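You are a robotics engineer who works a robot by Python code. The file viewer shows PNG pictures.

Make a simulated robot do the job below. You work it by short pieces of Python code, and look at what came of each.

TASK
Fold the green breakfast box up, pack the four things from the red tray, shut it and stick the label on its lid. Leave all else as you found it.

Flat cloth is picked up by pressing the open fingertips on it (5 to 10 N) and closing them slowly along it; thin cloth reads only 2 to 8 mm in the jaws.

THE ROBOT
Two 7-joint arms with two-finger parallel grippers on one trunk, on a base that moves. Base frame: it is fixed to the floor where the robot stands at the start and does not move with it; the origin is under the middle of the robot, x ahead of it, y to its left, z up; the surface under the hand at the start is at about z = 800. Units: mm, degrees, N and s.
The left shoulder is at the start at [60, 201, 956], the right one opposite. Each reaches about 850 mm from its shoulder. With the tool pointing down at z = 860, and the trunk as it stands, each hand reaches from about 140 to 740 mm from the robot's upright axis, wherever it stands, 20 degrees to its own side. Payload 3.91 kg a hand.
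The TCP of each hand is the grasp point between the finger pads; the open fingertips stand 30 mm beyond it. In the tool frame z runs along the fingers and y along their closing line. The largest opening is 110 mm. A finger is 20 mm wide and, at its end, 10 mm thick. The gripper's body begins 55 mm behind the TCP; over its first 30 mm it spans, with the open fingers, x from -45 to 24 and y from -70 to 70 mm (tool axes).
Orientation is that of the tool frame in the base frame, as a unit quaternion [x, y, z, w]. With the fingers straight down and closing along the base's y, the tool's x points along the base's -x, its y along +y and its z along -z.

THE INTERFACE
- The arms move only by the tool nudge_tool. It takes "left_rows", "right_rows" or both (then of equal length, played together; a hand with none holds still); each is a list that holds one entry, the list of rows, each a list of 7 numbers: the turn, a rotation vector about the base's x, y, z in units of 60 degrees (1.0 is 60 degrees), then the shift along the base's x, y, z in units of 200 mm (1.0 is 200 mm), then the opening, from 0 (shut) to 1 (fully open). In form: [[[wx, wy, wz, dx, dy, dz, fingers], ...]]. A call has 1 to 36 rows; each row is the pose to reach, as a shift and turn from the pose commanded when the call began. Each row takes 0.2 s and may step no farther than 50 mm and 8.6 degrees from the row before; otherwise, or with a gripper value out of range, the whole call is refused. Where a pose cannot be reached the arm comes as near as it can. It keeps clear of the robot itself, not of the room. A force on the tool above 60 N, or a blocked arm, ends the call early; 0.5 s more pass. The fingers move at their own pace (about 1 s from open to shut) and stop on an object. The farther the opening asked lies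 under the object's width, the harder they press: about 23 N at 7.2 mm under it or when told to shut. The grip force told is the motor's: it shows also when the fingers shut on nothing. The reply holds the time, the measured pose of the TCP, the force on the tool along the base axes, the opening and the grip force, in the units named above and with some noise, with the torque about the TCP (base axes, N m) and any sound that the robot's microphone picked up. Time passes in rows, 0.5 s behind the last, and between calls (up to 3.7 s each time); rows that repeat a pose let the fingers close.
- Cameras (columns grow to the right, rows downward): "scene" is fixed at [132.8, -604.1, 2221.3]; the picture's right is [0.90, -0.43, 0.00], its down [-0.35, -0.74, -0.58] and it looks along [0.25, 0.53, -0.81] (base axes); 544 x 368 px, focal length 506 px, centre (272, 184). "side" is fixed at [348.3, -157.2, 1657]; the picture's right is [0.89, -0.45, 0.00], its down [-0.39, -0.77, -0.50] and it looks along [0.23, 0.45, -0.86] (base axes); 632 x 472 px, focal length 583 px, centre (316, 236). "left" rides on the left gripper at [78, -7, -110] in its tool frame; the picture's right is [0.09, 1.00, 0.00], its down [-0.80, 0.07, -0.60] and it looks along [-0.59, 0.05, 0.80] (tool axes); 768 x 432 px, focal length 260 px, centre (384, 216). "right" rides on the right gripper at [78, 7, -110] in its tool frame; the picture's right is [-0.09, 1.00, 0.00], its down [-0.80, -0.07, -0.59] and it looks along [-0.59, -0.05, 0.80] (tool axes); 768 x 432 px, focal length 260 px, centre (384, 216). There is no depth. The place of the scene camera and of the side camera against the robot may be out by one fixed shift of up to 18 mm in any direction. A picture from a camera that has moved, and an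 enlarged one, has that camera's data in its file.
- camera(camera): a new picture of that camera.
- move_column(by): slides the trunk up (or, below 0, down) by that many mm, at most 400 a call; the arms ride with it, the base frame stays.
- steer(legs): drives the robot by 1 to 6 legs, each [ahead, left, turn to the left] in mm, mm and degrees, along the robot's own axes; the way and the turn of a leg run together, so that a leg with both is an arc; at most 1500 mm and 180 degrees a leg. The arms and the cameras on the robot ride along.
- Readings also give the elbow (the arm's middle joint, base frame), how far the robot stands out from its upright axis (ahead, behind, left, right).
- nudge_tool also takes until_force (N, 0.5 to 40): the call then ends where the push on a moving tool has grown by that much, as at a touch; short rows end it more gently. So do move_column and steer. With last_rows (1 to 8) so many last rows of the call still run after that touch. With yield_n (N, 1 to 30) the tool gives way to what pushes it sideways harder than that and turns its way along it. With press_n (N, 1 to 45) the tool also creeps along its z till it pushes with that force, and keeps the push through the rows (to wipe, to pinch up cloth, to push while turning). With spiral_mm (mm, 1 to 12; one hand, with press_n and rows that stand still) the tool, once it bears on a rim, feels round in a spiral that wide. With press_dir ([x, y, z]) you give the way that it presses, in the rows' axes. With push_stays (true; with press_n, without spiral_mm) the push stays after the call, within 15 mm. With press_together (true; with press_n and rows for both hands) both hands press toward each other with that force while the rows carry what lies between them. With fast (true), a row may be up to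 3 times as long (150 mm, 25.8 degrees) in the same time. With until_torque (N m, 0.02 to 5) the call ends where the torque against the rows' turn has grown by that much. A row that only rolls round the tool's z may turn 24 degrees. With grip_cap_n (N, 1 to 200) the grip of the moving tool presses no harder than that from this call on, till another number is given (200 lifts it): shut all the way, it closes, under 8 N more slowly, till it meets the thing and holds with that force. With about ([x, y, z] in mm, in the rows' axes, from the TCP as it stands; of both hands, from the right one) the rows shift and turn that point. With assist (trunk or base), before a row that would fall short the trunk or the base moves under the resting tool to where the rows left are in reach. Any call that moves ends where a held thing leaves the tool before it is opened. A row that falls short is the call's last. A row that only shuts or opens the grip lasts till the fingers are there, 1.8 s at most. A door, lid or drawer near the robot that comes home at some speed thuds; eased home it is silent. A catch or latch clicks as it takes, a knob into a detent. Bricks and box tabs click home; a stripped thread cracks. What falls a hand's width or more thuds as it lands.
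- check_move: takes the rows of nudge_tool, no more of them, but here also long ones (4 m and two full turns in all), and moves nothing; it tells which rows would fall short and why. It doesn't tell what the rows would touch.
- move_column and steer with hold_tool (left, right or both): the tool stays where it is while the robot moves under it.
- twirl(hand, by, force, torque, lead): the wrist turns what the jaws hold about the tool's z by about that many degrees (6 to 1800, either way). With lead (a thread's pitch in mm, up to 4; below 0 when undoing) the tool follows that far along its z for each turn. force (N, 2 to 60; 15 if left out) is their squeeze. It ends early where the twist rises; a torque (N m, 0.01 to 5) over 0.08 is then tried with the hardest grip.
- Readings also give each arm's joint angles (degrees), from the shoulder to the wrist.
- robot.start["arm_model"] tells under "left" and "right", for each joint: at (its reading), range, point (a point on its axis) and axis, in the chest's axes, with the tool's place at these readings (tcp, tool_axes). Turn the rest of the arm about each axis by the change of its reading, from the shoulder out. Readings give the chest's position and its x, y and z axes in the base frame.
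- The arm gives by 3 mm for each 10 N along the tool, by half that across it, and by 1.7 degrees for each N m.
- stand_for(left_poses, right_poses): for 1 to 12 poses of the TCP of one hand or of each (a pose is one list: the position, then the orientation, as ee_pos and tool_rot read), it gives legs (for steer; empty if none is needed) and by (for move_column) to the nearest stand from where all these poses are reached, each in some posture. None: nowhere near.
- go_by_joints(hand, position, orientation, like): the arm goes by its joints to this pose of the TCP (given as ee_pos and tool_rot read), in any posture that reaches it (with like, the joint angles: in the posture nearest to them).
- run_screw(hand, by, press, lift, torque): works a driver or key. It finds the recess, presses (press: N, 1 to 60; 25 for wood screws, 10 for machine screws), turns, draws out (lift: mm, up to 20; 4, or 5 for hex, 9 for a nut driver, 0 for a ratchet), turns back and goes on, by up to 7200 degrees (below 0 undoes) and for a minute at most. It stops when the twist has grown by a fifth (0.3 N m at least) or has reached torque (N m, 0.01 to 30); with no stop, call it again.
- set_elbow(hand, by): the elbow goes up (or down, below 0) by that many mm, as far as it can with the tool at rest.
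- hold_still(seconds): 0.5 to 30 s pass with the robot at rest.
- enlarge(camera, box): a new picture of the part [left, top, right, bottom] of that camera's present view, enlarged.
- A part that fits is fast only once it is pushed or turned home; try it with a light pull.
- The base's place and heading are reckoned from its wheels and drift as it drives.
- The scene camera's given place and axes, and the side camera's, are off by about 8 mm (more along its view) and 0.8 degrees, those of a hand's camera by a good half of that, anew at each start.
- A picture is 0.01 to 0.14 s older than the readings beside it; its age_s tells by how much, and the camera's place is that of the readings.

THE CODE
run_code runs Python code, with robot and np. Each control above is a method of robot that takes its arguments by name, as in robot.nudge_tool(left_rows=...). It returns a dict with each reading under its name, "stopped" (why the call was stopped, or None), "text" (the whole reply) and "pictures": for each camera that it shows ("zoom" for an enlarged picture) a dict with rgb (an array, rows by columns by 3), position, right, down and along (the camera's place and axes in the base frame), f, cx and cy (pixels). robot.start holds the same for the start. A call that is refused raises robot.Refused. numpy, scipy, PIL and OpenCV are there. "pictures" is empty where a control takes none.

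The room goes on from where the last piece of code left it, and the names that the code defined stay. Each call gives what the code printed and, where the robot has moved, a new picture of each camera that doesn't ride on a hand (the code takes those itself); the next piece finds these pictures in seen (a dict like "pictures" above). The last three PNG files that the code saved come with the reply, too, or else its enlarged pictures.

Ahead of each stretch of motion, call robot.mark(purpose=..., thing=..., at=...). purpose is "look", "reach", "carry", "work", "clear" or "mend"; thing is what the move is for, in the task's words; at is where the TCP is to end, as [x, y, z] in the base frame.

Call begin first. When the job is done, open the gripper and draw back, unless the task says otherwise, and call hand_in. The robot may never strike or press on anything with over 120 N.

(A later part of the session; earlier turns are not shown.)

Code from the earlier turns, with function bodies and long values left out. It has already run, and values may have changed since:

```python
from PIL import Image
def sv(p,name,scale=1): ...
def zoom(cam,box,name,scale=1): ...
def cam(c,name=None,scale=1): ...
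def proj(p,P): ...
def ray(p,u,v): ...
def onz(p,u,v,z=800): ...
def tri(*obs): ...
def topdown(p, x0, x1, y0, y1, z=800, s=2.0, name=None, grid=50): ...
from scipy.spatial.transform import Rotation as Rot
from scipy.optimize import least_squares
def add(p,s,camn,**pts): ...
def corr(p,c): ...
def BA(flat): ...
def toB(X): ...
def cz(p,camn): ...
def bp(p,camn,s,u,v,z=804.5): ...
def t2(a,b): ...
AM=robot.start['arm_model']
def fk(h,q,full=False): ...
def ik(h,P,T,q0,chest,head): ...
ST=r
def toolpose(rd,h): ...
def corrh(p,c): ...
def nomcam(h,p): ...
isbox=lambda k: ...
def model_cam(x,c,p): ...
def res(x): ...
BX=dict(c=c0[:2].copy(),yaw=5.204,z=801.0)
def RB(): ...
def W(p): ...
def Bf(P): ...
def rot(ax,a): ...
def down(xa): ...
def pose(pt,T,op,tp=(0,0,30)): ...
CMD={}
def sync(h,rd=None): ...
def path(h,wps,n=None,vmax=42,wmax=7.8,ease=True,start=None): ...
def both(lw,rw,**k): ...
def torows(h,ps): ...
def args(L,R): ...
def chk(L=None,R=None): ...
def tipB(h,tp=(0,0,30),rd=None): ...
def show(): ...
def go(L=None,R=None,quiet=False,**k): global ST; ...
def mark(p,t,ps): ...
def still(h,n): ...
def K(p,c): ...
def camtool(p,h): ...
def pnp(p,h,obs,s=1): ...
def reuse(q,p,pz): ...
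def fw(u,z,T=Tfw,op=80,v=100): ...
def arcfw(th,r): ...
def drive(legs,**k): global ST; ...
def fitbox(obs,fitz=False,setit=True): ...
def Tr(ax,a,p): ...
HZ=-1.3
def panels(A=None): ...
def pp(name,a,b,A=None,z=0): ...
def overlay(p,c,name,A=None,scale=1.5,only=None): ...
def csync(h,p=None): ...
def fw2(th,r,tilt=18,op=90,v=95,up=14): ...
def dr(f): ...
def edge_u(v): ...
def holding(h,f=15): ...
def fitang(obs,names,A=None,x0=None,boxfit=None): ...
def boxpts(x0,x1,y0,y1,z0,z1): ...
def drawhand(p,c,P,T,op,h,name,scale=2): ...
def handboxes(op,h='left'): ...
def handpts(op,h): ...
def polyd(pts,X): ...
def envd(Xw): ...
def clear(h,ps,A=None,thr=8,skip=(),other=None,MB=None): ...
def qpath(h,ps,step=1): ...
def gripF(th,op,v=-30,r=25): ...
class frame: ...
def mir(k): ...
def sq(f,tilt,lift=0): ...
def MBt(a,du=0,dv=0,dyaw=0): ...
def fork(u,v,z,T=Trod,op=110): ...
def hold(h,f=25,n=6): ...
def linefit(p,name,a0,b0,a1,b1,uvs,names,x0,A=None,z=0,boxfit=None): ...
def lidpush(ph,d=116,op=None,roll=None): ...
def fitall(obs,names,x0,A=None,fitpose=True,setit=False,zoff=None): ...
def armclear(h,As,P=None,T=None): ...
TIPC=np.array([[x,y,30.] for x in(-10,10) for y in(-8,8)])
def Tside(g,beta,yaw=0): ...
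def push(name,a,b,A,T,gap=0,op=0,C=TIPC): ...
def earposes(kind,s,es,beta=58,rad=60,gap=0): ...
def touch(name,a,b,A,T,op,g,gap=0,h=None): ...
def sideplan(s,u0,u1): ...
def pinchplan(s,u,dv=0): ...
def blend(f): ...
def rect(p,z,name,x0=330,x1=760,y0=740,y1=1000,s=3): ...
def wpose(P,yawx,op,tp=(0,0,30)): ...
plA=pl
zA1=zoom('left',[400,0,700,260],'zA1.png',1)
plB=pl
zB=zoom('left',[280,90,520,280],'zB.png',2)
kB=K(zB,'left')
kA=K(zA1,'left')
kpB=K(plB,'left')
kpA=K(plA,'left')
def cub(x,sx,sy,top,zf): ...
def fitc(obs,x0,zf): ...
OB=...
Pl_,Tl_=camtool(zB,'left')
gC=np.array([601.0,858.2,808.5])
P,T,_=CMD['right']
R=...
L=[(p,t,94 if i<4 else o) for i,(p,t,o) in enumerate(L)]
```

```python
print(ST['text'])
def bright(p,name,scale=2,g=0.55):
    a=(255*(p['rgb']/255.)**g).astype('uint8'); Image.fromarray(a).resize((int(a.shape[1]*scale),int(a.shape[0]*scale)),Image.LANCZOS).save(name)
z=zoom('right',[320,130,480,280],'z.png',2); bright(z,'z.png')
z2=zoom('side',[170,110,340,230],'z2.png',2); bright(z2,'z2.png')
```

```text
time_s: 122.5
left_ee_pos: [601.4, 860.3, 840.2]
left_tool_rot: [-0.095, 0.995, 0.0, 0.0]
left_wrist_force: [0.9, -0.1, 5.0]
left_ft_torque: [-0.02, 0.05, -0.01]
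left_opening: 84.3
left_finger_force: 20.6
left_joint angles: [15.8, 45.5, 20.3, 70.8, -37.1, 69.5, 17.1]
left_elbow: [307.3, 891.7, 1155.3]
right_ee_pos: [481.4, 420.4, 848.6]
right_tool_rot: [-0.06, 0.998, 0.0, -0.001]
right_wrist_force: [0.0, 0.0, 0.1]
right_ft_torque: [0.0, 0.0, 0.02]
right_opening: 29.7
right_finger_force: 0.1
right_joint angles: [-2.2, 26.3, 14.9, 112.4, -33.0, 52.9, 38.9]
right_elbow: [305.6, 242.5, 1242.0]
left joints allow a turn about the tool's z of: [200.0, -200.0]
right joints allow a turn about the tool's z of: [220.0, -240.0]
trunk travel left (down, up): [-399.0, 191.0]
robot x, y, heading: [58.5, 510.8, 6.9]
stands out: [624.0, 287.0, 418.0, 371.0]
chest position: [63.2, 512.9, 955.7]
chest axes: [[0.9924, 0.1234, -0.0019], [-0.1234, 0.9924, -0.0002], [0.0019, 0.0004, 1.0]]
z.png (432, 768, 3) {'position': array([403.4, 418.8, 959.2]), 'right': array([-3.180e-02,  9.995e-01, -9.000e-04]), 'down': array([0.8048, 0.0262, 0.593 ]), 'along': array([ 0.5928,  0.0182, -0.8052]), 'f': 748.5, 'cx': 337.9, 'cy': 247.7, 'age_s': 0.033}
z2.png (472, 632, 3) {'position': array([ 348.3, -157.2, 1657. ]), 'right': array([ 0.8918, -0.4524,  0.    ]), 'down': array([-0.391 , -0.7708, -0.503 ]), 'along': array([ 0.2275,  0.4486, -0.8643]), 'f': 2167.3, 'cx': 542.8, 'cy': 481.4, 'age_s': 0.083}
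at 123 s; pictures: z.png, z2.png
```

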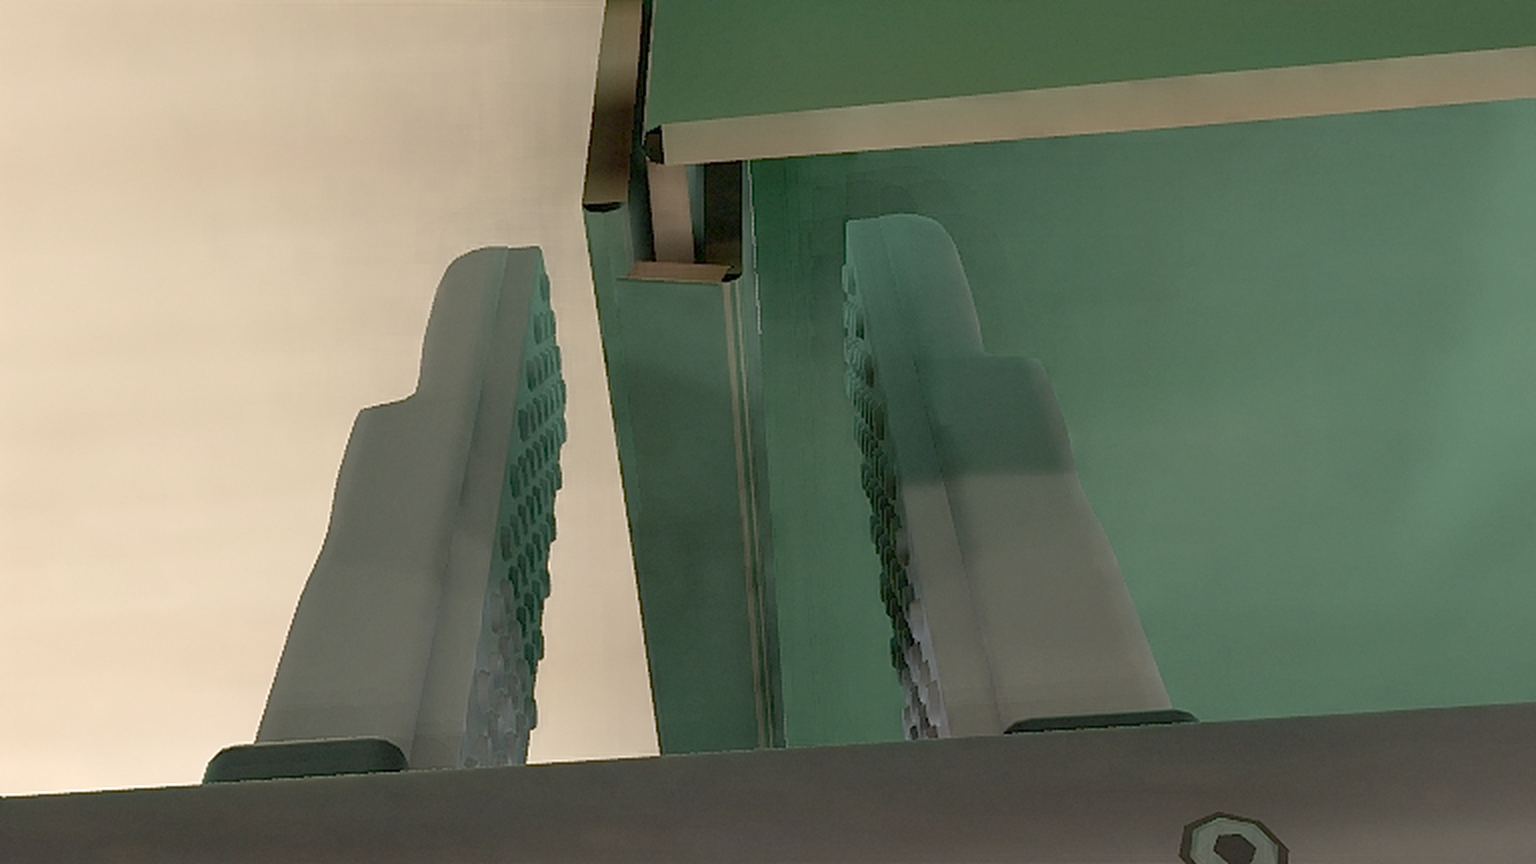

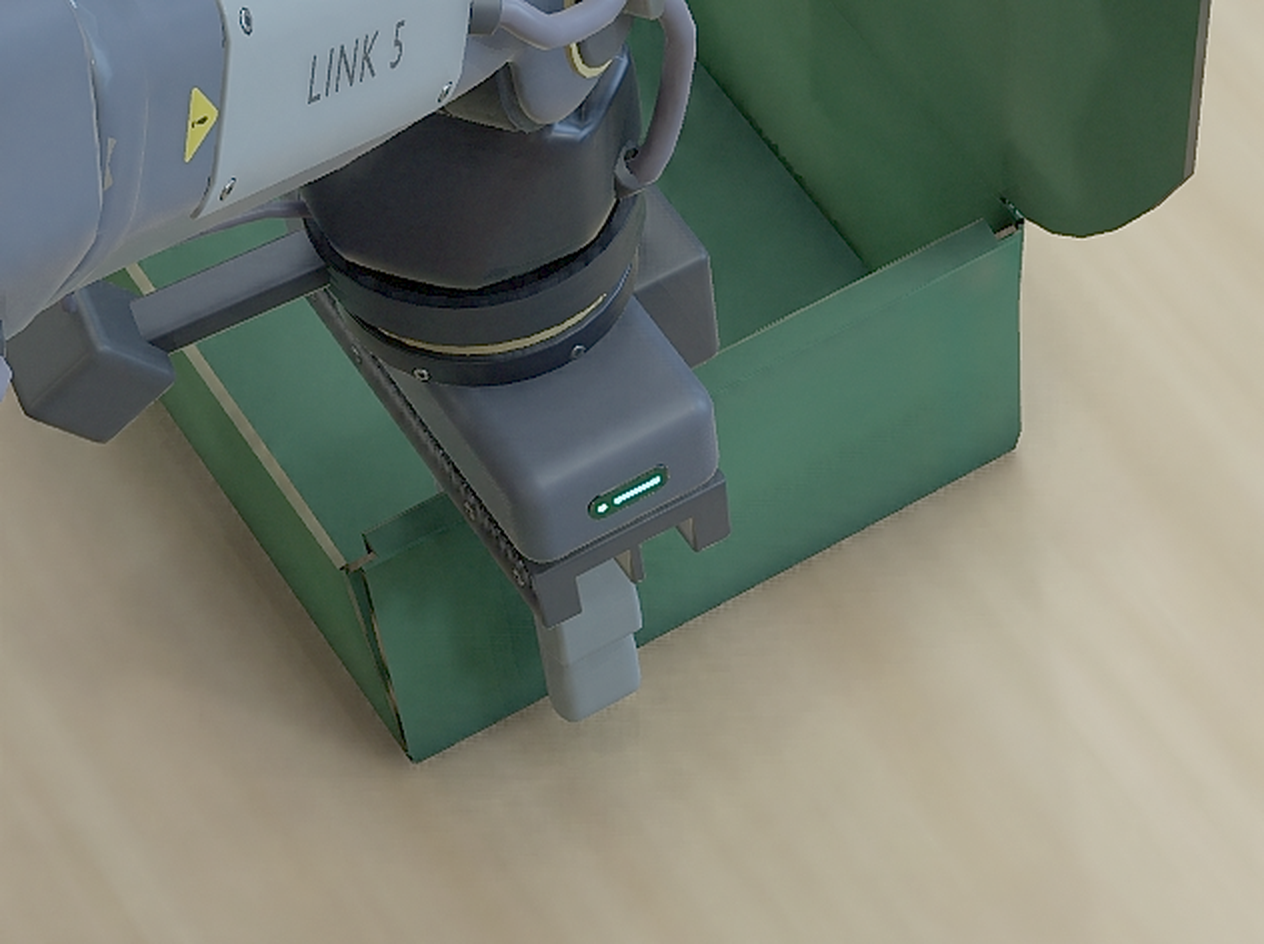

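```python
kr=K(z,'right'); ks=K(z2,'side')
print('HZ',HZ)
for nm,a,b in [('spine inner front',(740,280),(363,535)),('outer front top',(585,208),(367,578)),('front wall top right outer',(660,124),(345,570))]:
    X,e=tri((kr,a[0]/2,a[1]/2),(ks,b[0]/2,b[1]/2)); print(nm,Bf(X).round(1),e)
def onplane(p,u,v,axis,val):
    o,d=ray(p,u,v); ob=Bf(o); db=RB().T@d; return ob+db*(val-ob[axis])/db[axis]
for a in[(620,278),(722,281),(740,280),(636,262),(727,264)]: print(a,onplane(kr,a[0]/2,a[1]/2,0,-81).round(1))
print(onplane(kr,585/2,208/2,0,-85).round(1),onplane(kr,625/2,208/2,0,-85).round(1))
for a in[(412,763),(1019,448)]: print(onplane(ks,a[0]/2,a[1]/2,2,-5).round(1))
for a in[(363,535),(983,219),(996,238),(1022,232),(367,578)]: print(a,onplane(ks,a[0]/2,a[1]/2,2,77).round(1))
```

```text
HZ -1.3
spine inner front [ -78.7 -120.7   72.4] [array([0.9, 1.8]), array([-0.4,  0.5])]
outer front top [ -83.  -129.7   70. ] [array([0.8, 2.1]), array([-0.5,  0.5])]
front wall top right outer [ -86.6 -124.7   68.7] [array([2.8, 8.8]), array([-1.7,  1.9])]
(620, 278) [ -81.  -127.8   74.9]
(722, 281) [ -81.  -121.8   76.2]
(740, 280) [ -81.  -120.8   76.2]
(636, 262) [ -81.  -126.9   73. ]
(727, 264) [ -81.  -121.5   74.1]
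[ -85.  -129.4   73.6] [ -85.  -127.1   74. ]
[ -82.9 -129.4   -5. ]
[  86.6 -130.1   -5. ]
(363, 535) [ -79.5 -123.9   77. ]
(983, 219) [  82.6 -123.1   77. ]
(996, 238) [  82.1 -129.5   77. ]
(1022, 232) [  88.  -131.3   77. ]
(367, 578) [ -84.3 -134.6   77. ]
at 123 s; pictures: none, as the robot has not moved
```

```python
BX['c']=W([1.5,-0.5,0])[:2]
Td=down(180)
ya=190.7-BX['yaw']
L=path('left',[pose((126,296,40),down(ya),74),pose((80,290,85),down(ya-1),74),pose((15,235,102),down(ya-2),74),pose((-28,140,104),Td,74),pose((-35,75,102),Td,74)],n=11)
R=[pose((-45.5,-125.5,45),Td,30),pose((-45,-125.5,82),Td,30),pose((-36,-125,92),Td,0),pose((-14,-124,92),Td,0),pose((-2,-123,89),Td,0),pose((0,-123,83),Td,0),pose((0,-123,78),Td,0),pose((0,-123,75),Td,0),pose((0,-123,73),Td,0),pose((0,-123,72.5),Td,0),pose((0,-123,72.5),Td,0)]
clear('left',L,thr=15,other=R); clear('right',R,thr=5)
print(robot.check_move(**args(L,R))['text'])
mark('work','right side wall of the box: press its tabs home (left hand carries the compote)',R[-1])
go(L,R)
r_=robot.camera(camera='left'); print(r_['text'][:300]); pl=r_['pictures']['left']; sv(pl,'l.png',1.5); pr=cam('right','r.png',1.5)
```

```text
left near: {'tip+/tray': (2.3, 0), 'tip-/tray': (2.3, 0)}
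right near: {'tip+/sR': (0.0, 6), 'tip-/sR': (0.0, 6), 'tip+/oR': (3.7, 10), 'tip+/iR': (0.0, 7), 'tip-/oR': (3.7, 10), 'tip-/iR': (0.0, 7)}
every row is in reach
stopped: None | ["left joints allow a turn about the tool's z of: [250.0, -200.0]", "right joints allow a turn about the tool's z of: [150.0, -230.0]", 'heard: click, click']
left tipB [-33.9  77.5 101.5] err [ 1.1  2.6 -0.5] [-0.1 -0.1  0.3] F [ 0.7  0.5 -0.2] M [0.01 0.06 0.05] op 84.3 20.9 q [-6.2, 29.4, 30.8, 98.2, -32.6, 71.8, 50.1]
right tipB [  -0.7 -121.5   76.8] err [-0.7  1.4  4.3] [ 0.1 -0.  -0.1] F [-3.5  0.2 14. ] M [ 0.01 -0.01  0.02] op 0.0 18.1 q [-3.7, 26.4, 16.3, 98.2, -28.7, 66.1, 33.0]
taken
at 126 s; pictures: scene, side, l.png, r.png
```

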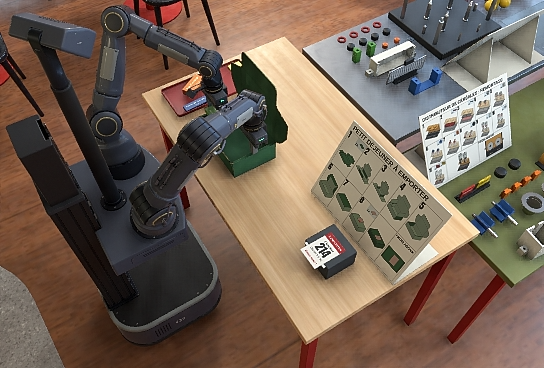

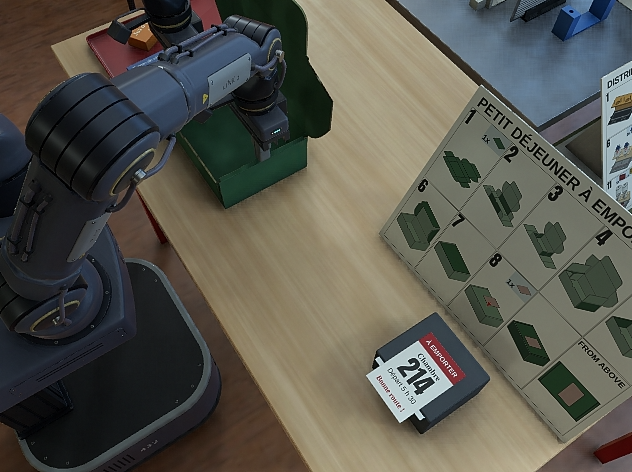

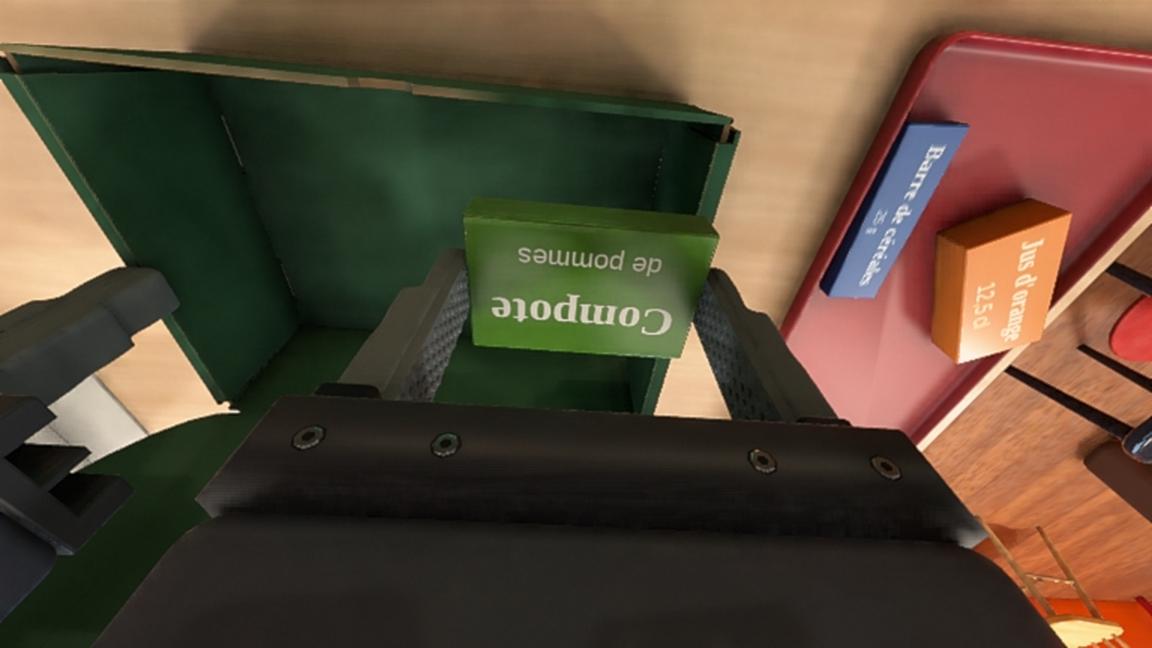

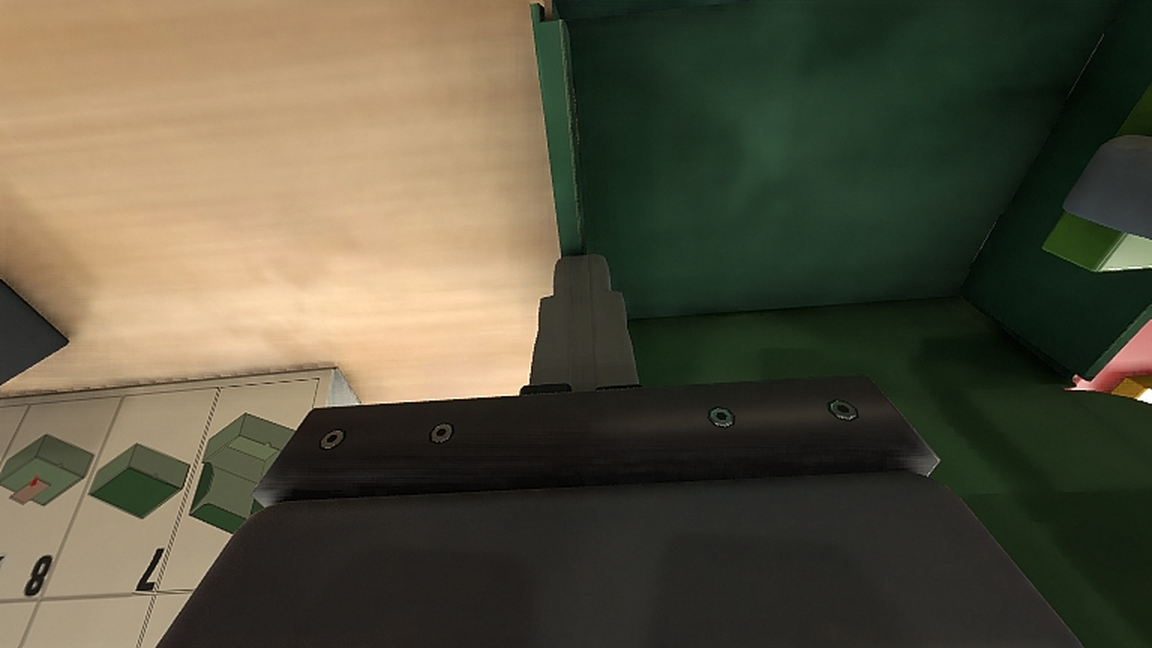

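```python
plC=pl; csync('left',pl)
kl=K(pl,'left'); Pl_,Tl_=camtool(pl,'left')
# compote in the hand
o=[(kl,1.5,-1,-1,1,463,212),(kl,1.5,-1,1,1,719,236),(kl,1.5,1,1,1,681,359),(kl,1.5,1,-1,1,474,346),(kl,1.5,-1,-1,0,473,198),(kl,1.5,-1,1,0,707,216)]
s=least_squares(lambda x:np.concatenate([proj(p,cub([x[0],x[1],x[2],x[4],84.5,x[5]],sx,sy,t,x[3]))-np.array([u,v])/sc for p,sc,sx,sy,t,u,v in o]),[*Pl_[:2],7,Pl_[2]-35,54,19])
print(s.x.round(1),'tip',(Pl_+Tl_@[0,0,30]).round(1),np.abs(s.fun).max())
overlay(pl,'left','l.png',only=['base','F','B','sL','sR','iL','iR'])
overlay(pr,'right','r.png',only=['base','F','B','sL','sR','iL','iR'])
```

```text
[469.4 622.4   7.7 898.4  54.9  16. ] tip [467.8 622.3 905.6] 0.9564964022536913
at 126 s; pictures: l.png, r.png
```

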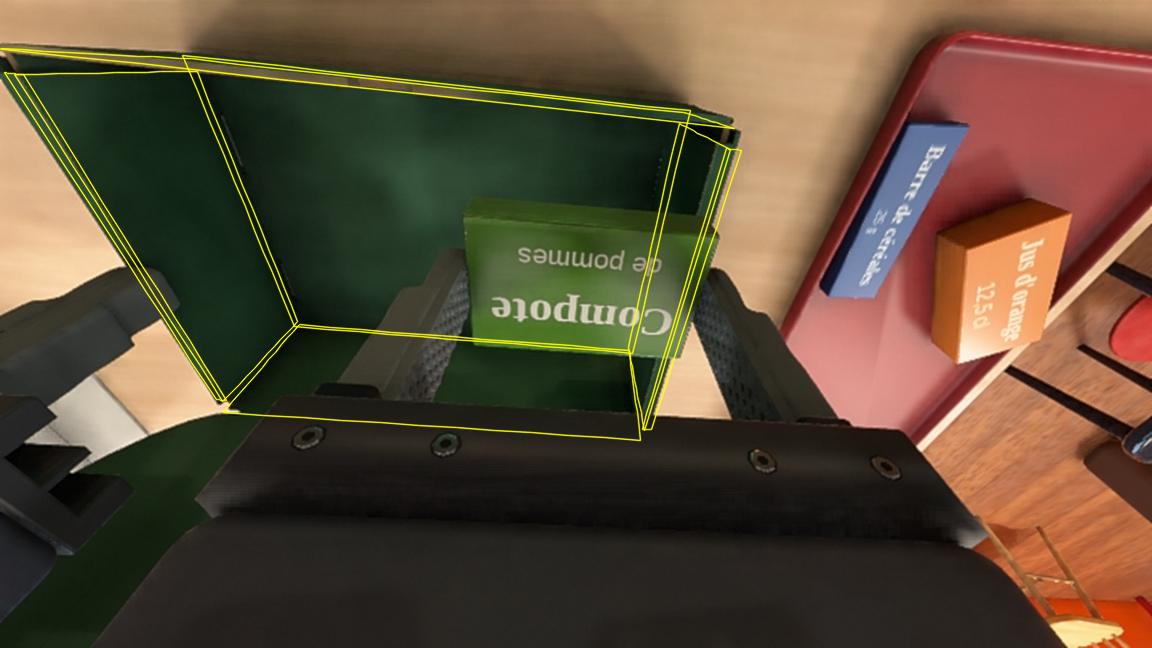

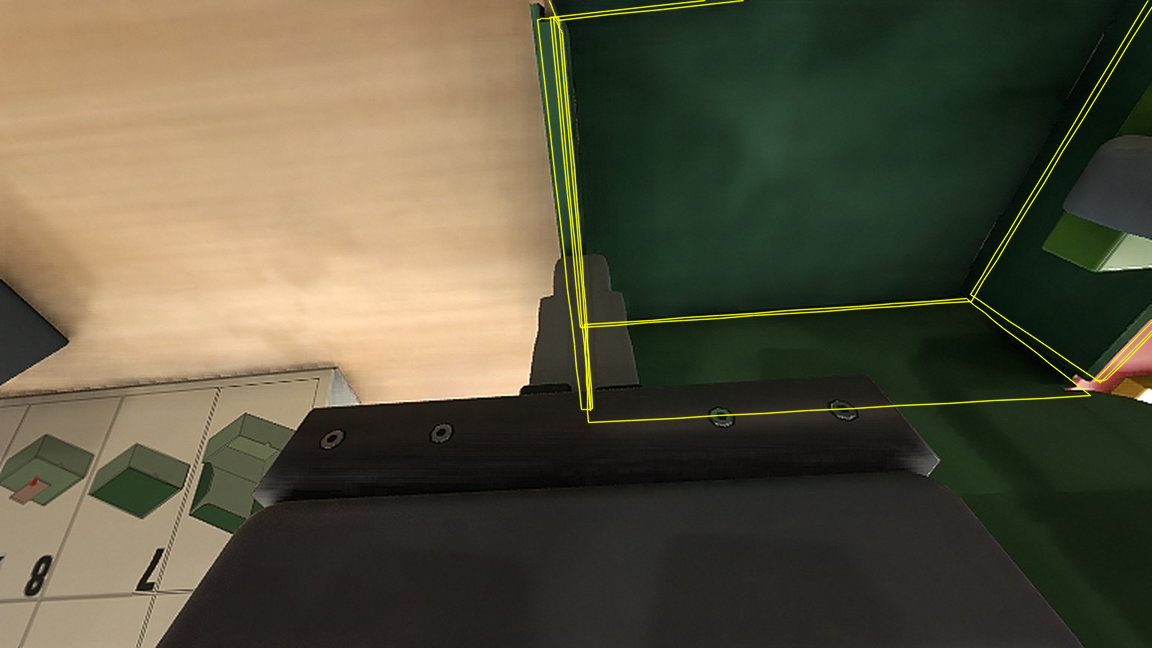

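```python
print(TIPC); print(AM['right'] if isinstance(AM,dict) else type(AM))
print(Bf([58.5,510.9,956]))
```

```text
[[-10.  -8.  30.]
 [-10.   8.  30.]
 [ 10.  -8.  30.]
 [ 10.   8.  30.]]
{'at': [-37.78, 38.42, 4.91, 71.96, -17.96, 83.79, 46.19], 'range': [[-129.0, 129.0], [-84.0, 118.0], [-147.0, 147.0], [2.0, 152.0], [-164.0, 164.0], [-115.0, 115.0], [-172.0, 172.0]], 'point': [[58.8, -147.1, -151.0], [58.6, -202.4, 0.1], [108.3, -193.5, 88.0], [224.2, -172.7, 293.3], [293.0, -101.1, 282.8], [439.2, 51.1, 260.5], [439.4, 51.2, 190.5]], 'axis': [[0.0014, 0.3439, -0.939], [-0.6131, 0.7421, 0.2709], [0.4899, 0.088, 0.8674], [-0.6638, 0.6826, 0.3056], [0.6891, 0.7171, -0.105], [-0.7212, 0.6928, -0.0011], [0.003, 0.0015, -1.0]], 'slides': [False, False, False, False, False, False, False], 'tcp': [439.8, 51.4, 55.5], 'tool_axes': [[-1.0, 0.0007, -0.003], [0.0007, 1.0, 0.0015], [0.003, 0.0015, -1.0]]}
[-454.47788804   15.83607766  152.3       ]
at 126 s; pictures: none, as the robot has not moved
```

```python
def dustposes(s,es,beta=58,rad=52,a=226,gap=0,A=None):
    g=1 if s=='L' else -1
    return [push('d'+s,a,g*(118+rad),{**(A or {}),'d'+s:e},Tside(g,beta),gap) for e in es]
DE=[0,15,30,45,60,75,90,105,120,132,142]
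DR=dustposes('R',DE)
clear('right',DR,[{'dR':e} for e in DE],thr=25,skip=('dR',))
sbR=pose((128,-215,150),Tside(-1,58),0)
R=path('right',[pose((0,-124,92),Td,0),pose((15,-185,112),Tside(-1,15),0),pose((65,-232,135),Tside(-1,38),0),sbR])
clear('right',R,thr=20)
qpath('right',R+DR,3)
zc_=6.5
L=[CMD['left']]*2+path('left',[pose((-35,5,96),Td,74),pose((-35,-40,62),Td,74),pose((-36,-49,22),Td,74),pose((-36,-49,zc_),Td,74)],n=9)
L+=[pose((-36,-49,zc_),Td,97)]*3
print(len(L),len(R))
clear('left',L,thr=20,other=R)
print(robot.check_move(**args(L,R))['text']); print(robot.check_move(**args(None,R+DR))['text'])
```

```text
right near: {'body/lid': (21.9, 10), 'body/tuck': (24.4, 10)}
right near: {'tip+/oR': (17.3, 0), 'tip+/sR': (15.9, 0), 'tip+/iR': (17.3, 0), 'tip-/oR': (17.3, 0), 'tip-/sR': (15.9, 0), 'tip-/iR': (17.3, 0), 'sb/stand': (7.9, 8), 'body/stand': (15.4, 8)}
([15.0, 22.0, 19.0, 91.0, -11.0, 69.0, 7.0], np.float64(0.0))
([29.0, 33.0, 23.0, 70.0, 8.0, 82.0, -11.0], np.float64(0.0))
([30.0, 47.0, 27.0, 53.0, 17.0, 90.0, -11.0], np.float64(0.0))
([33.0, 38.0, 29.0, 74.0, 20.0, 78.0, -14.0], np.float64(0.0))
([34.0, 33.0, 31.0, 85.0, 23.0, 72.0, -15.0], np.float64(0.0))
([30.0, 33.0, 31.0, 89.0, 23.0, 67.0, -13.0], np.float64(0.0))
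14 9
left near: {'tip+/table': (9.1, 10), 'tip+/base': (6.5, 10), 'tip-/table': (9.1, 10), 'tip-/base': (6.5, 10), 'car-/sR': (6.6, 11), 'car-/iR': (5.2, 11), 'body/sR': (19.1, 10), 'body/iR': (19.1, 10), 'tip-/feR': (17.5, 11), 'tip-/oR': (19.2, 11), 'tip-/iR': (13.2, 11), 'fin-/feR': (13.6, 13), 'fin-/oR': (15.2, 11), 'fin-/sR': (10.6, 13), 'fin-/iR': (9.2, 11), 'car-/feR': (9.6, 13), 'car-/oR': (11.2, 11)}
every row is in reach
every row is in reach
at 126 s; pictures: scene, side
```

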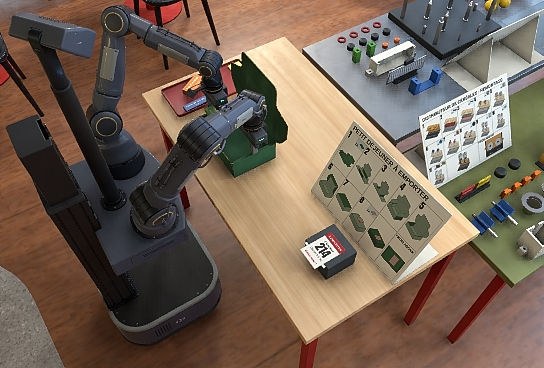

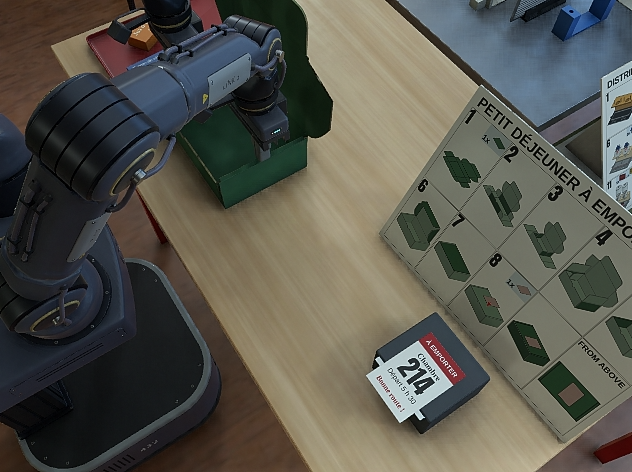

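```python
sbR=pose((45,-232,132),Tside(-1,45),0)
R=path('right',[pose((0,-124,93),Td,0),pose((10,-178,110),Tside(-1,16),0),sbR])
c0_=CMD['left']
L=path('left',[pose((-35,40,101),Td,74),pose((-35,-15,88),Td,74),pose((-35.5,-42,55),Td,74),pose((-36,-45,22),Td,74),pose((-36,-45,zc_),Td,74)],n=10,vmax=30)
L+=[pose((-36,-45,zc_),Td,96)]*2
clear('right',R,thr=20); clear('left',L,thr=12,other=R); clear('left',L,thr=60,other=R,skip=list(panels())+['table','tray'])
mark('carry','compote into the box',L[-1])
go(L,R)
pl=cam('left','l.png',1.5)
```

```text
right near: {'tip+/oR': (18.1, 0), 'tip+/sR': (16.7, 0), 'tip+/iR': (18.0, 0), 'tip-/oR': (18.1, 0), 'tip-/sR': (16.7, 0), 'tip-/iR': (18.0, 0)}
left near: {'tip+/table': (9.1, 9), 'tip+/base': (6.5, 9), 'tip-/table': (9.1, 9), 'tip-/base': (6.5, 9), 'car-/sR': (11.1, 11), 'car-/iR': (9.7, 10)}
left near: {'car-/OTHER': (56.5, 0), 'body/OTHER': (52.6, 0)}
stopped: None | ['left_mean force: [0.12, -0.02, 0.07]', 'right_mean force: [-0.27, -0.33, 0.05]', "left joints allow a turn about the tool's z of: [250.0, -180.0]", "right joints allow a turn about the tool's z of: [200.0, -210.0]"]
left tipB [-36.6 -46.    7.9] err [-0.6 -1.1  1.4] [ 0.3 -0.  -0.2] F [1.3 0.4 0.4] M [ 0.02  0.01 -0.01] op 96.3 0.1 q [-20.7, 49.9, 26.3, 92.4, -40.5, 62.7, 66.5]
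right tipB [  42.9 -232.5  131.7] err [-2.1 -0.5 -0.3] [ 0.1 -0.  -0.1] F [-0.4  0.5  0.5] M [-0.01  0.   -0.01] op 0.0 18.2 q [33.2, 29.2, 21.2, 78.1, 14.2, 80.7, -16.9]
at 129 s; pictures: scene, side, l.png
```

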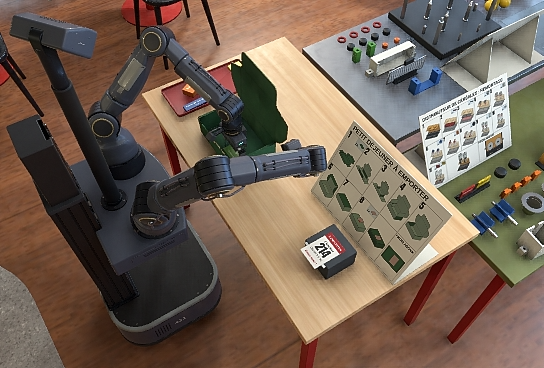

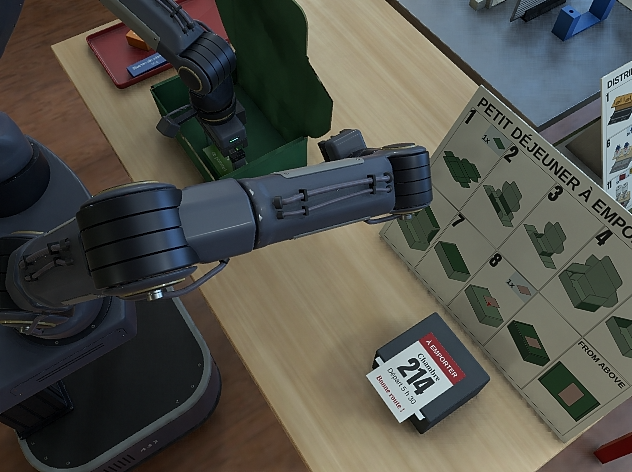

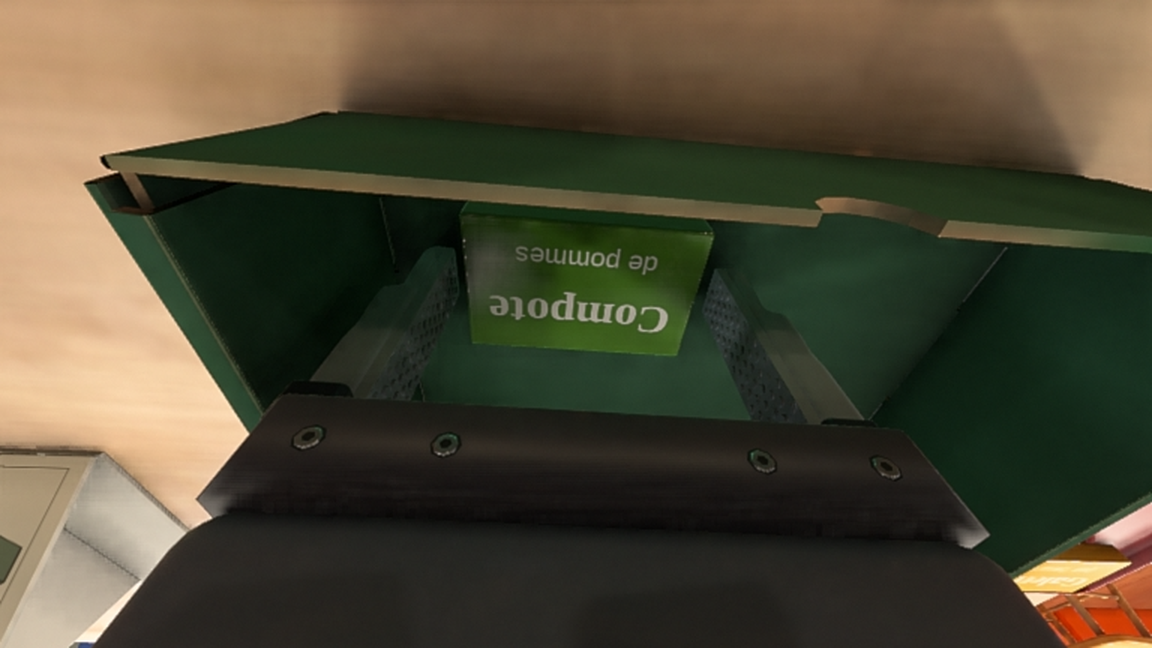

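```python
preG=wpose((664,904,846),188.6,104)
L=path('left',[pose((-36,-44,50),Td,96),pose((-33,-15,96),Td,98),pose((-15,110,108),Td,102),pose((30,240,102),down(181),104),pose((115,315,78),down(181.3),104),preG],vmax=44)
print(len(L)); clear('left',L,thr=14)
t=robot.check_move(**args(L,None))['text']; print(t)
mark('reach','galettes',L[-1])
go(L)
pl=cam('left','l.png',1.5)
zG=zoom('left',[280,100,520,280],'zG.png',2)
```

```text
14
left near: {}
every row is in reach
stopped: None | ["left joints allow a turn about the tool's z of: [180.0, -180.0]"]
left tipB [194.7 332.5  42.5] err [0.3 0.2 0.2] [0.1 0.1 0. ] F [0.4 0.1 1.1] M [ 0.03  0.01 -0.01] op 103.3 0.0 q [12.9, 56.0, 19.6, 41.7, -36.6, 84.5, 3.6]
right tipB [  44.2 -231.2  132.2] err [-0.8  0.8  0.2] [ 0.   0.1 -0.1] F [-0.5  0.9 -0.5] M [ 0.02 -0.03 -0.01] op 0.0 18.1 q [33.2, 29.2, 21.3, 78.2, 14.2, 80.8, -16.9]
zG.png (432, 768, 3) {'position': array([587.8, 884.9, 984.6]), 'right': array([-0.2354,  0.9719,  0.0028]), 'down': array([0.7819, 0.1877, 0.5944]), 'along': array([ 0.5772,  0.1422, -0.8041]), 'f': 623.7, 'cx': 345.6, 'cy': 278.4, 'age_s': 0.045}
at 133 s; pictures: scene, side, l.png, zG.png
```

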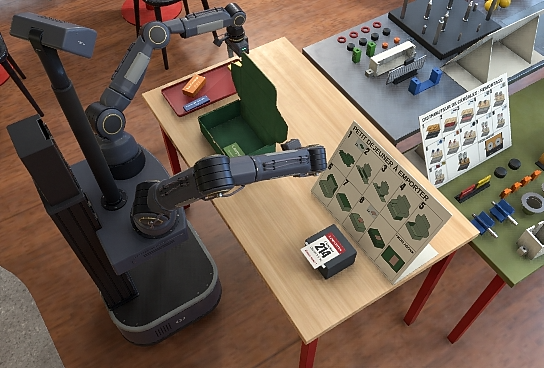

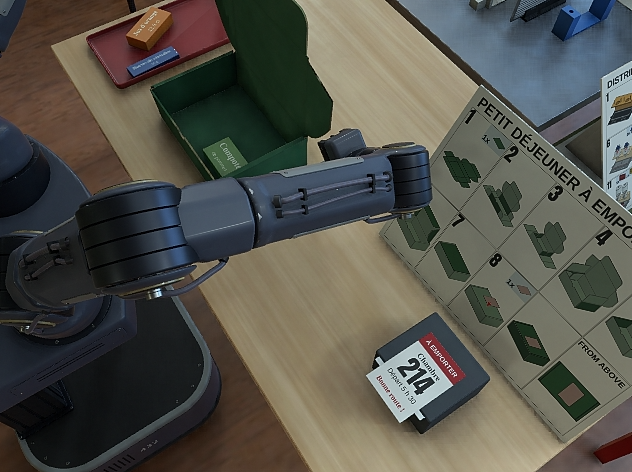

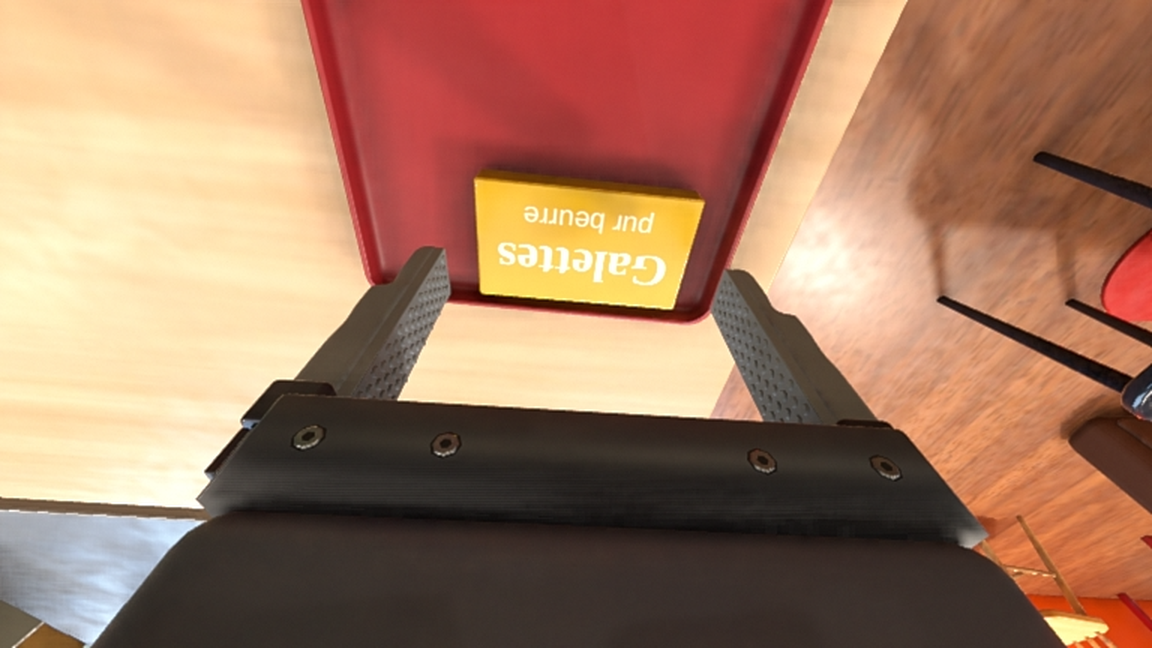

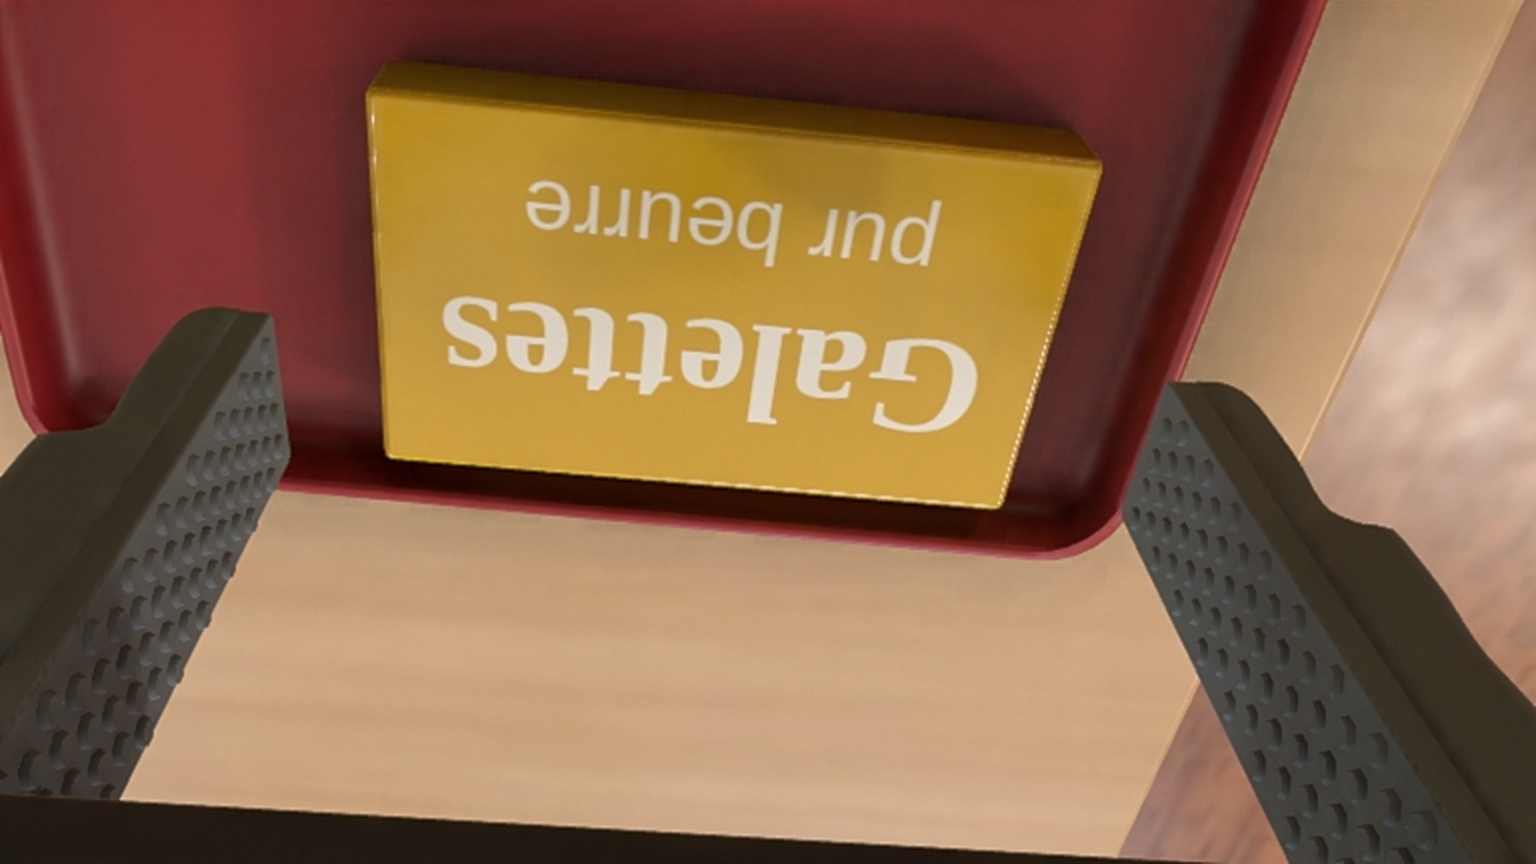

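```python
kG=K(zG,'left'); Pl_,Tl_=camtool(zG,'left')
oG=[(kG,2,-1,-1,1,366,92),(kG,2,-1,1,1,1104,162),(kG,2,1,1,1,1003,512),(kG,2,1,-1,1,385,459),(kG,2,-1,-1,0,388,61),(kG,2,-1,1,0,1073,129)]
for zf in(800,802,804,806):
    x,r=fitc(oG+OB['gal'][0],[664,905,10,53,90,15],zf); print(zf,x.round(1),round(r,2))
x,r=fitc(oG+OB['gal'][0],[664,905,10,53,90,15],803); xg=x
Rg=rot('z',x[2]); loc=lambda X:(Rg.T@(X-[x[0],x[1],0])).round(1)
print('half len',x[4]/2)
for z_ in(813,815):
    print(z_,'rim outer',[loc(onz(kG,u/2,v/2,z_)) for u,v in[(1327,0),(1180,375)]],'inner',[loc(onz(kG,u/2,v/2,z_)) for u,v in[(1308,0),(1172,350)]])
print('floor foot',[loc(onz(kG,u/2,v/2,803)) for u,v in[(1250,0),(1130,300)]])
print('tips',[loc(onz(kG,u/2,v/2,Pl_[2]-30)) for u,v in[(270,313),(1169,383),(1235,395),(205,315)]],loc(Pl_))
print([ (2*proj(kG,Pl_+Tl_@[10,s*51.8,30])).round(0) for s in(-1,1)])
```

```text
800 [666.2 904.2   8.3  54.6  95.1  14.2] 0.8
802 [665.5 904.    8.2  54.2  94.3  13.5] 0.87
804 [664.8 903.7   8.2  53.8  93.5  12.7] 1.25
806 [664.1 903.5   8.1  53.4  92.8  11.9] 1.75
half len 46.963067821239086
813 rim outer [array([-48. ,  69.5, 813. ]), array([  3.3,  68.3, 813. ])] inner [array([-47.8,  67.2, 813. ]), array([-5.00e-01,  6.59e+01,  8.13e+02])]
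815 rim outer [array([-48.3,  68.6, 815. ]), array([  2.4,  67.3, 815. ])] inner [array([-48.1,  66.3, 815. ]), array([ -1.4,  64.9, 815. ])]
floor foot [array([-45.4,  64.6, 803. ]), array([ -3.3,  61.7, 803. ])]
tips [array([ -9.6, -52.5, 844.6]), array([-10.8,  52.1, 844.6]), array([-10. ,  60.4, 844.6]), array([ -8.7, -59.9, 844.6])] [ -1.3  -0.  874.6]
[array([275., 301.]), array([1169.,  377.])]
at 133 s; pictures: none, as the robot has not moved
```

```python
csync('left',zG)
gG=np.array([665.0,903.8,807.0])
L=path('left',[wpose(gG+[0,0,18],188.2,104),wpose(gG,188.2,104)],n=4)+[wpose(gG,188.2,84)]*3
mark('reach','galettes',L[-1])
go(L)
pl=cam('left','l.png',1.5)
```

```text
stopped: None | ['left_mean force: [-0.1, 0.0, 0.28]', 'right_mean force: [-0.37, 0.04, -0.13]', "left joints allow a turn about the tool's z of: [180.0, -180.0]"]
left tipB [194.1 333.5   4.3] err [-1.4  1.6  1. ] [-0.  -0.3 -0.1] F [-0.1  0.6  0. ] M [ 0.03  0.01 -0.01] op 93.0 19.4 q [15.3, 58.0, 21.6, 44.8, -38.8, 79.8, 4.5]
right tipB [  44.2 -231.1  132.2] err [-0.8  0.9  0.2] [ 0.   0.1 -0.1] F [ 0.1 -0.3  0.8] M [ 0.02 -0.    0.03] op 0.0 18.1 q [33.2, 29.2, 21.3, 78.2, 14.2, 80.7, -16.9]
at 135 s; pictures: scene, side, l.png
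```

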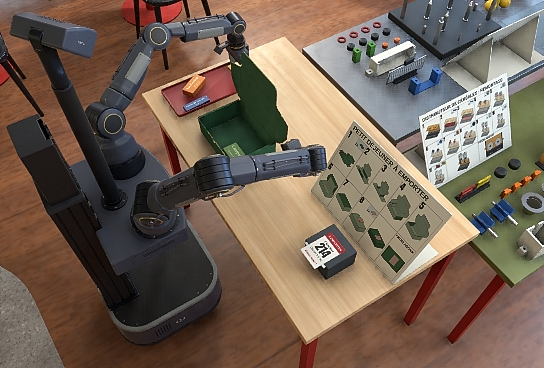

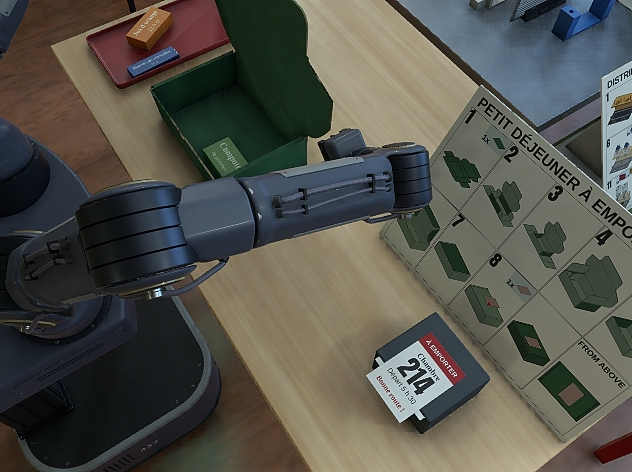

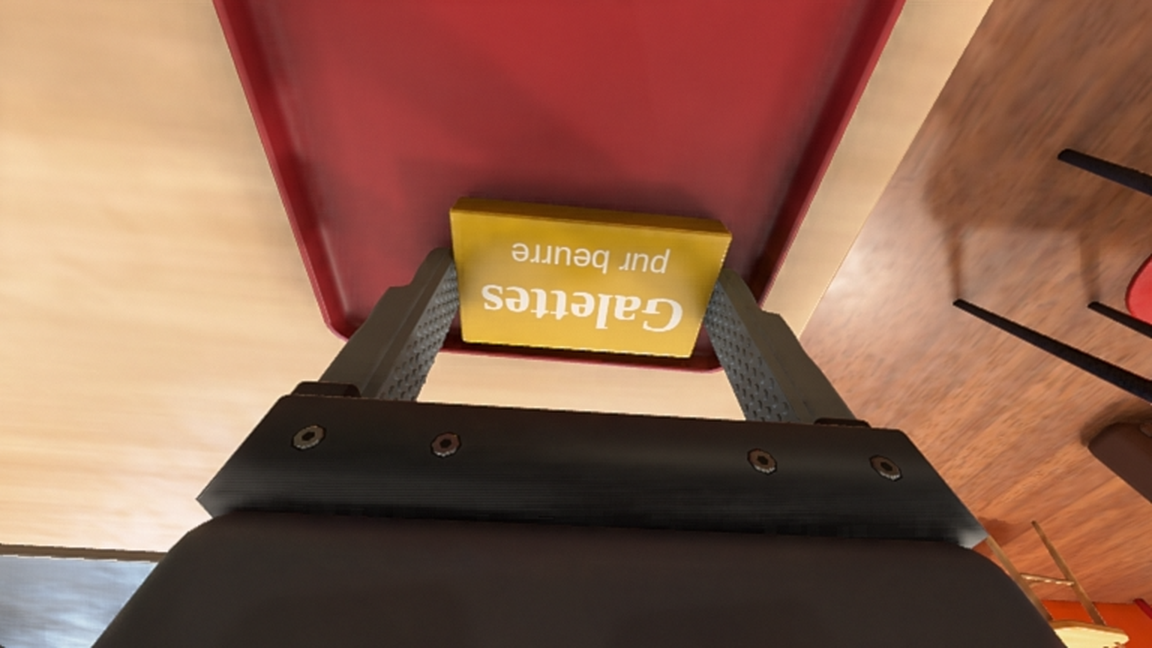

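```python
L=path('left',[wpose(gG+[-2,-1,25],188.2,84),pose((120,318,72),down(181),84),pose((30,245,100),Td,84),pose((5,110,104),Td,84),pose((18,-10,92),Td,84),pose((26,-39,55),Td,84),pose((27,-41,22),Td,84),pose((27,-41,4.3),Td,84)],vmax=42)
L+=[pose((27,-41,4.0),Td,104)]*2
print(len(L)); clear('left',L,thr=16,other=[CMD['right']])
print([ (Bf(p+t@[0,0,30]).round(0).tolist()) for p,t,o in L])
print(robot.check_move(**args(L,None))['text'])
mark('carry','galettes into the box',L[-1])
go(L)
pl=cam('left','l.png',1.5)
```

```text
17
left near: {'tip+/tray': (3.2, 0), 'tip-/tray': (3.2, 0), 'tip+/table': (6.6, 15), 'tip+/base': (4.0, 15), 'tip-/table': (6.6, 15), 'tip-/base': (4.0, 15), 'wrist/lid': (15.8, 15), 'fin-/sR': (15.5, 16), 'fin-/iR': (13.7, 16), 'car-/beR': (14.4, 15), 'car-/oR': (15.7, 16), 'car-/sR': (11.2, 16), 'car-/iR': (9.7, 16)}
[[193.0, 331.0, 29.0], [164.0, 327.0, 54.0], [121.0, 318.0, 72.0], [83.0, 300.0, 85.0], [47.0, 272.0, 96.0], [29.0, 239.0, 100.0], [20.0, 200.0, 102.0], [12.0, 156.0, 104.0], [5.0, 113.0, 104.0], [5.0, 69.0, 103.0], [11.0, 24.0, 99.0], [18.0, -12.0, 91.0], [26.0, -39.0, 57.0], [27.0, -41.0, 23.0], [27.0, -41.0, 4.0], [27.0, -41.0, 4.0], [27.0, -41.0, 4.0]]
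every row is in reach
stopped: None | ["left joints allow a turn about the tool's z of: [240.0, -170.0]"]
left tipB [ 27.5 -41.5   4.8] err [ 0.6 -0.4  0.8] [-0.1  0.2 -0. ] F [-0.1  1.  -0.1] M [ 0.01  0.04 -0.04] op 103.9 0.0 q [-18.7, 55.0, 24.5, 79.8, -39.6, 67.0, 57.6]
right tipB [  43.1 -232.1  131.7] err [-1.9 -0.2 -0.3] [ 0.1  0.2 -0.1] F [-0.1 -0.1  0.4] M [-0.   -0.02 -0.07] op 0.0 18.0 q [33.2, 29.2, 21.3, 78.1, 14.2, 80.8, -16.8]
at 139 s; pictures: scene, side, l.png
```

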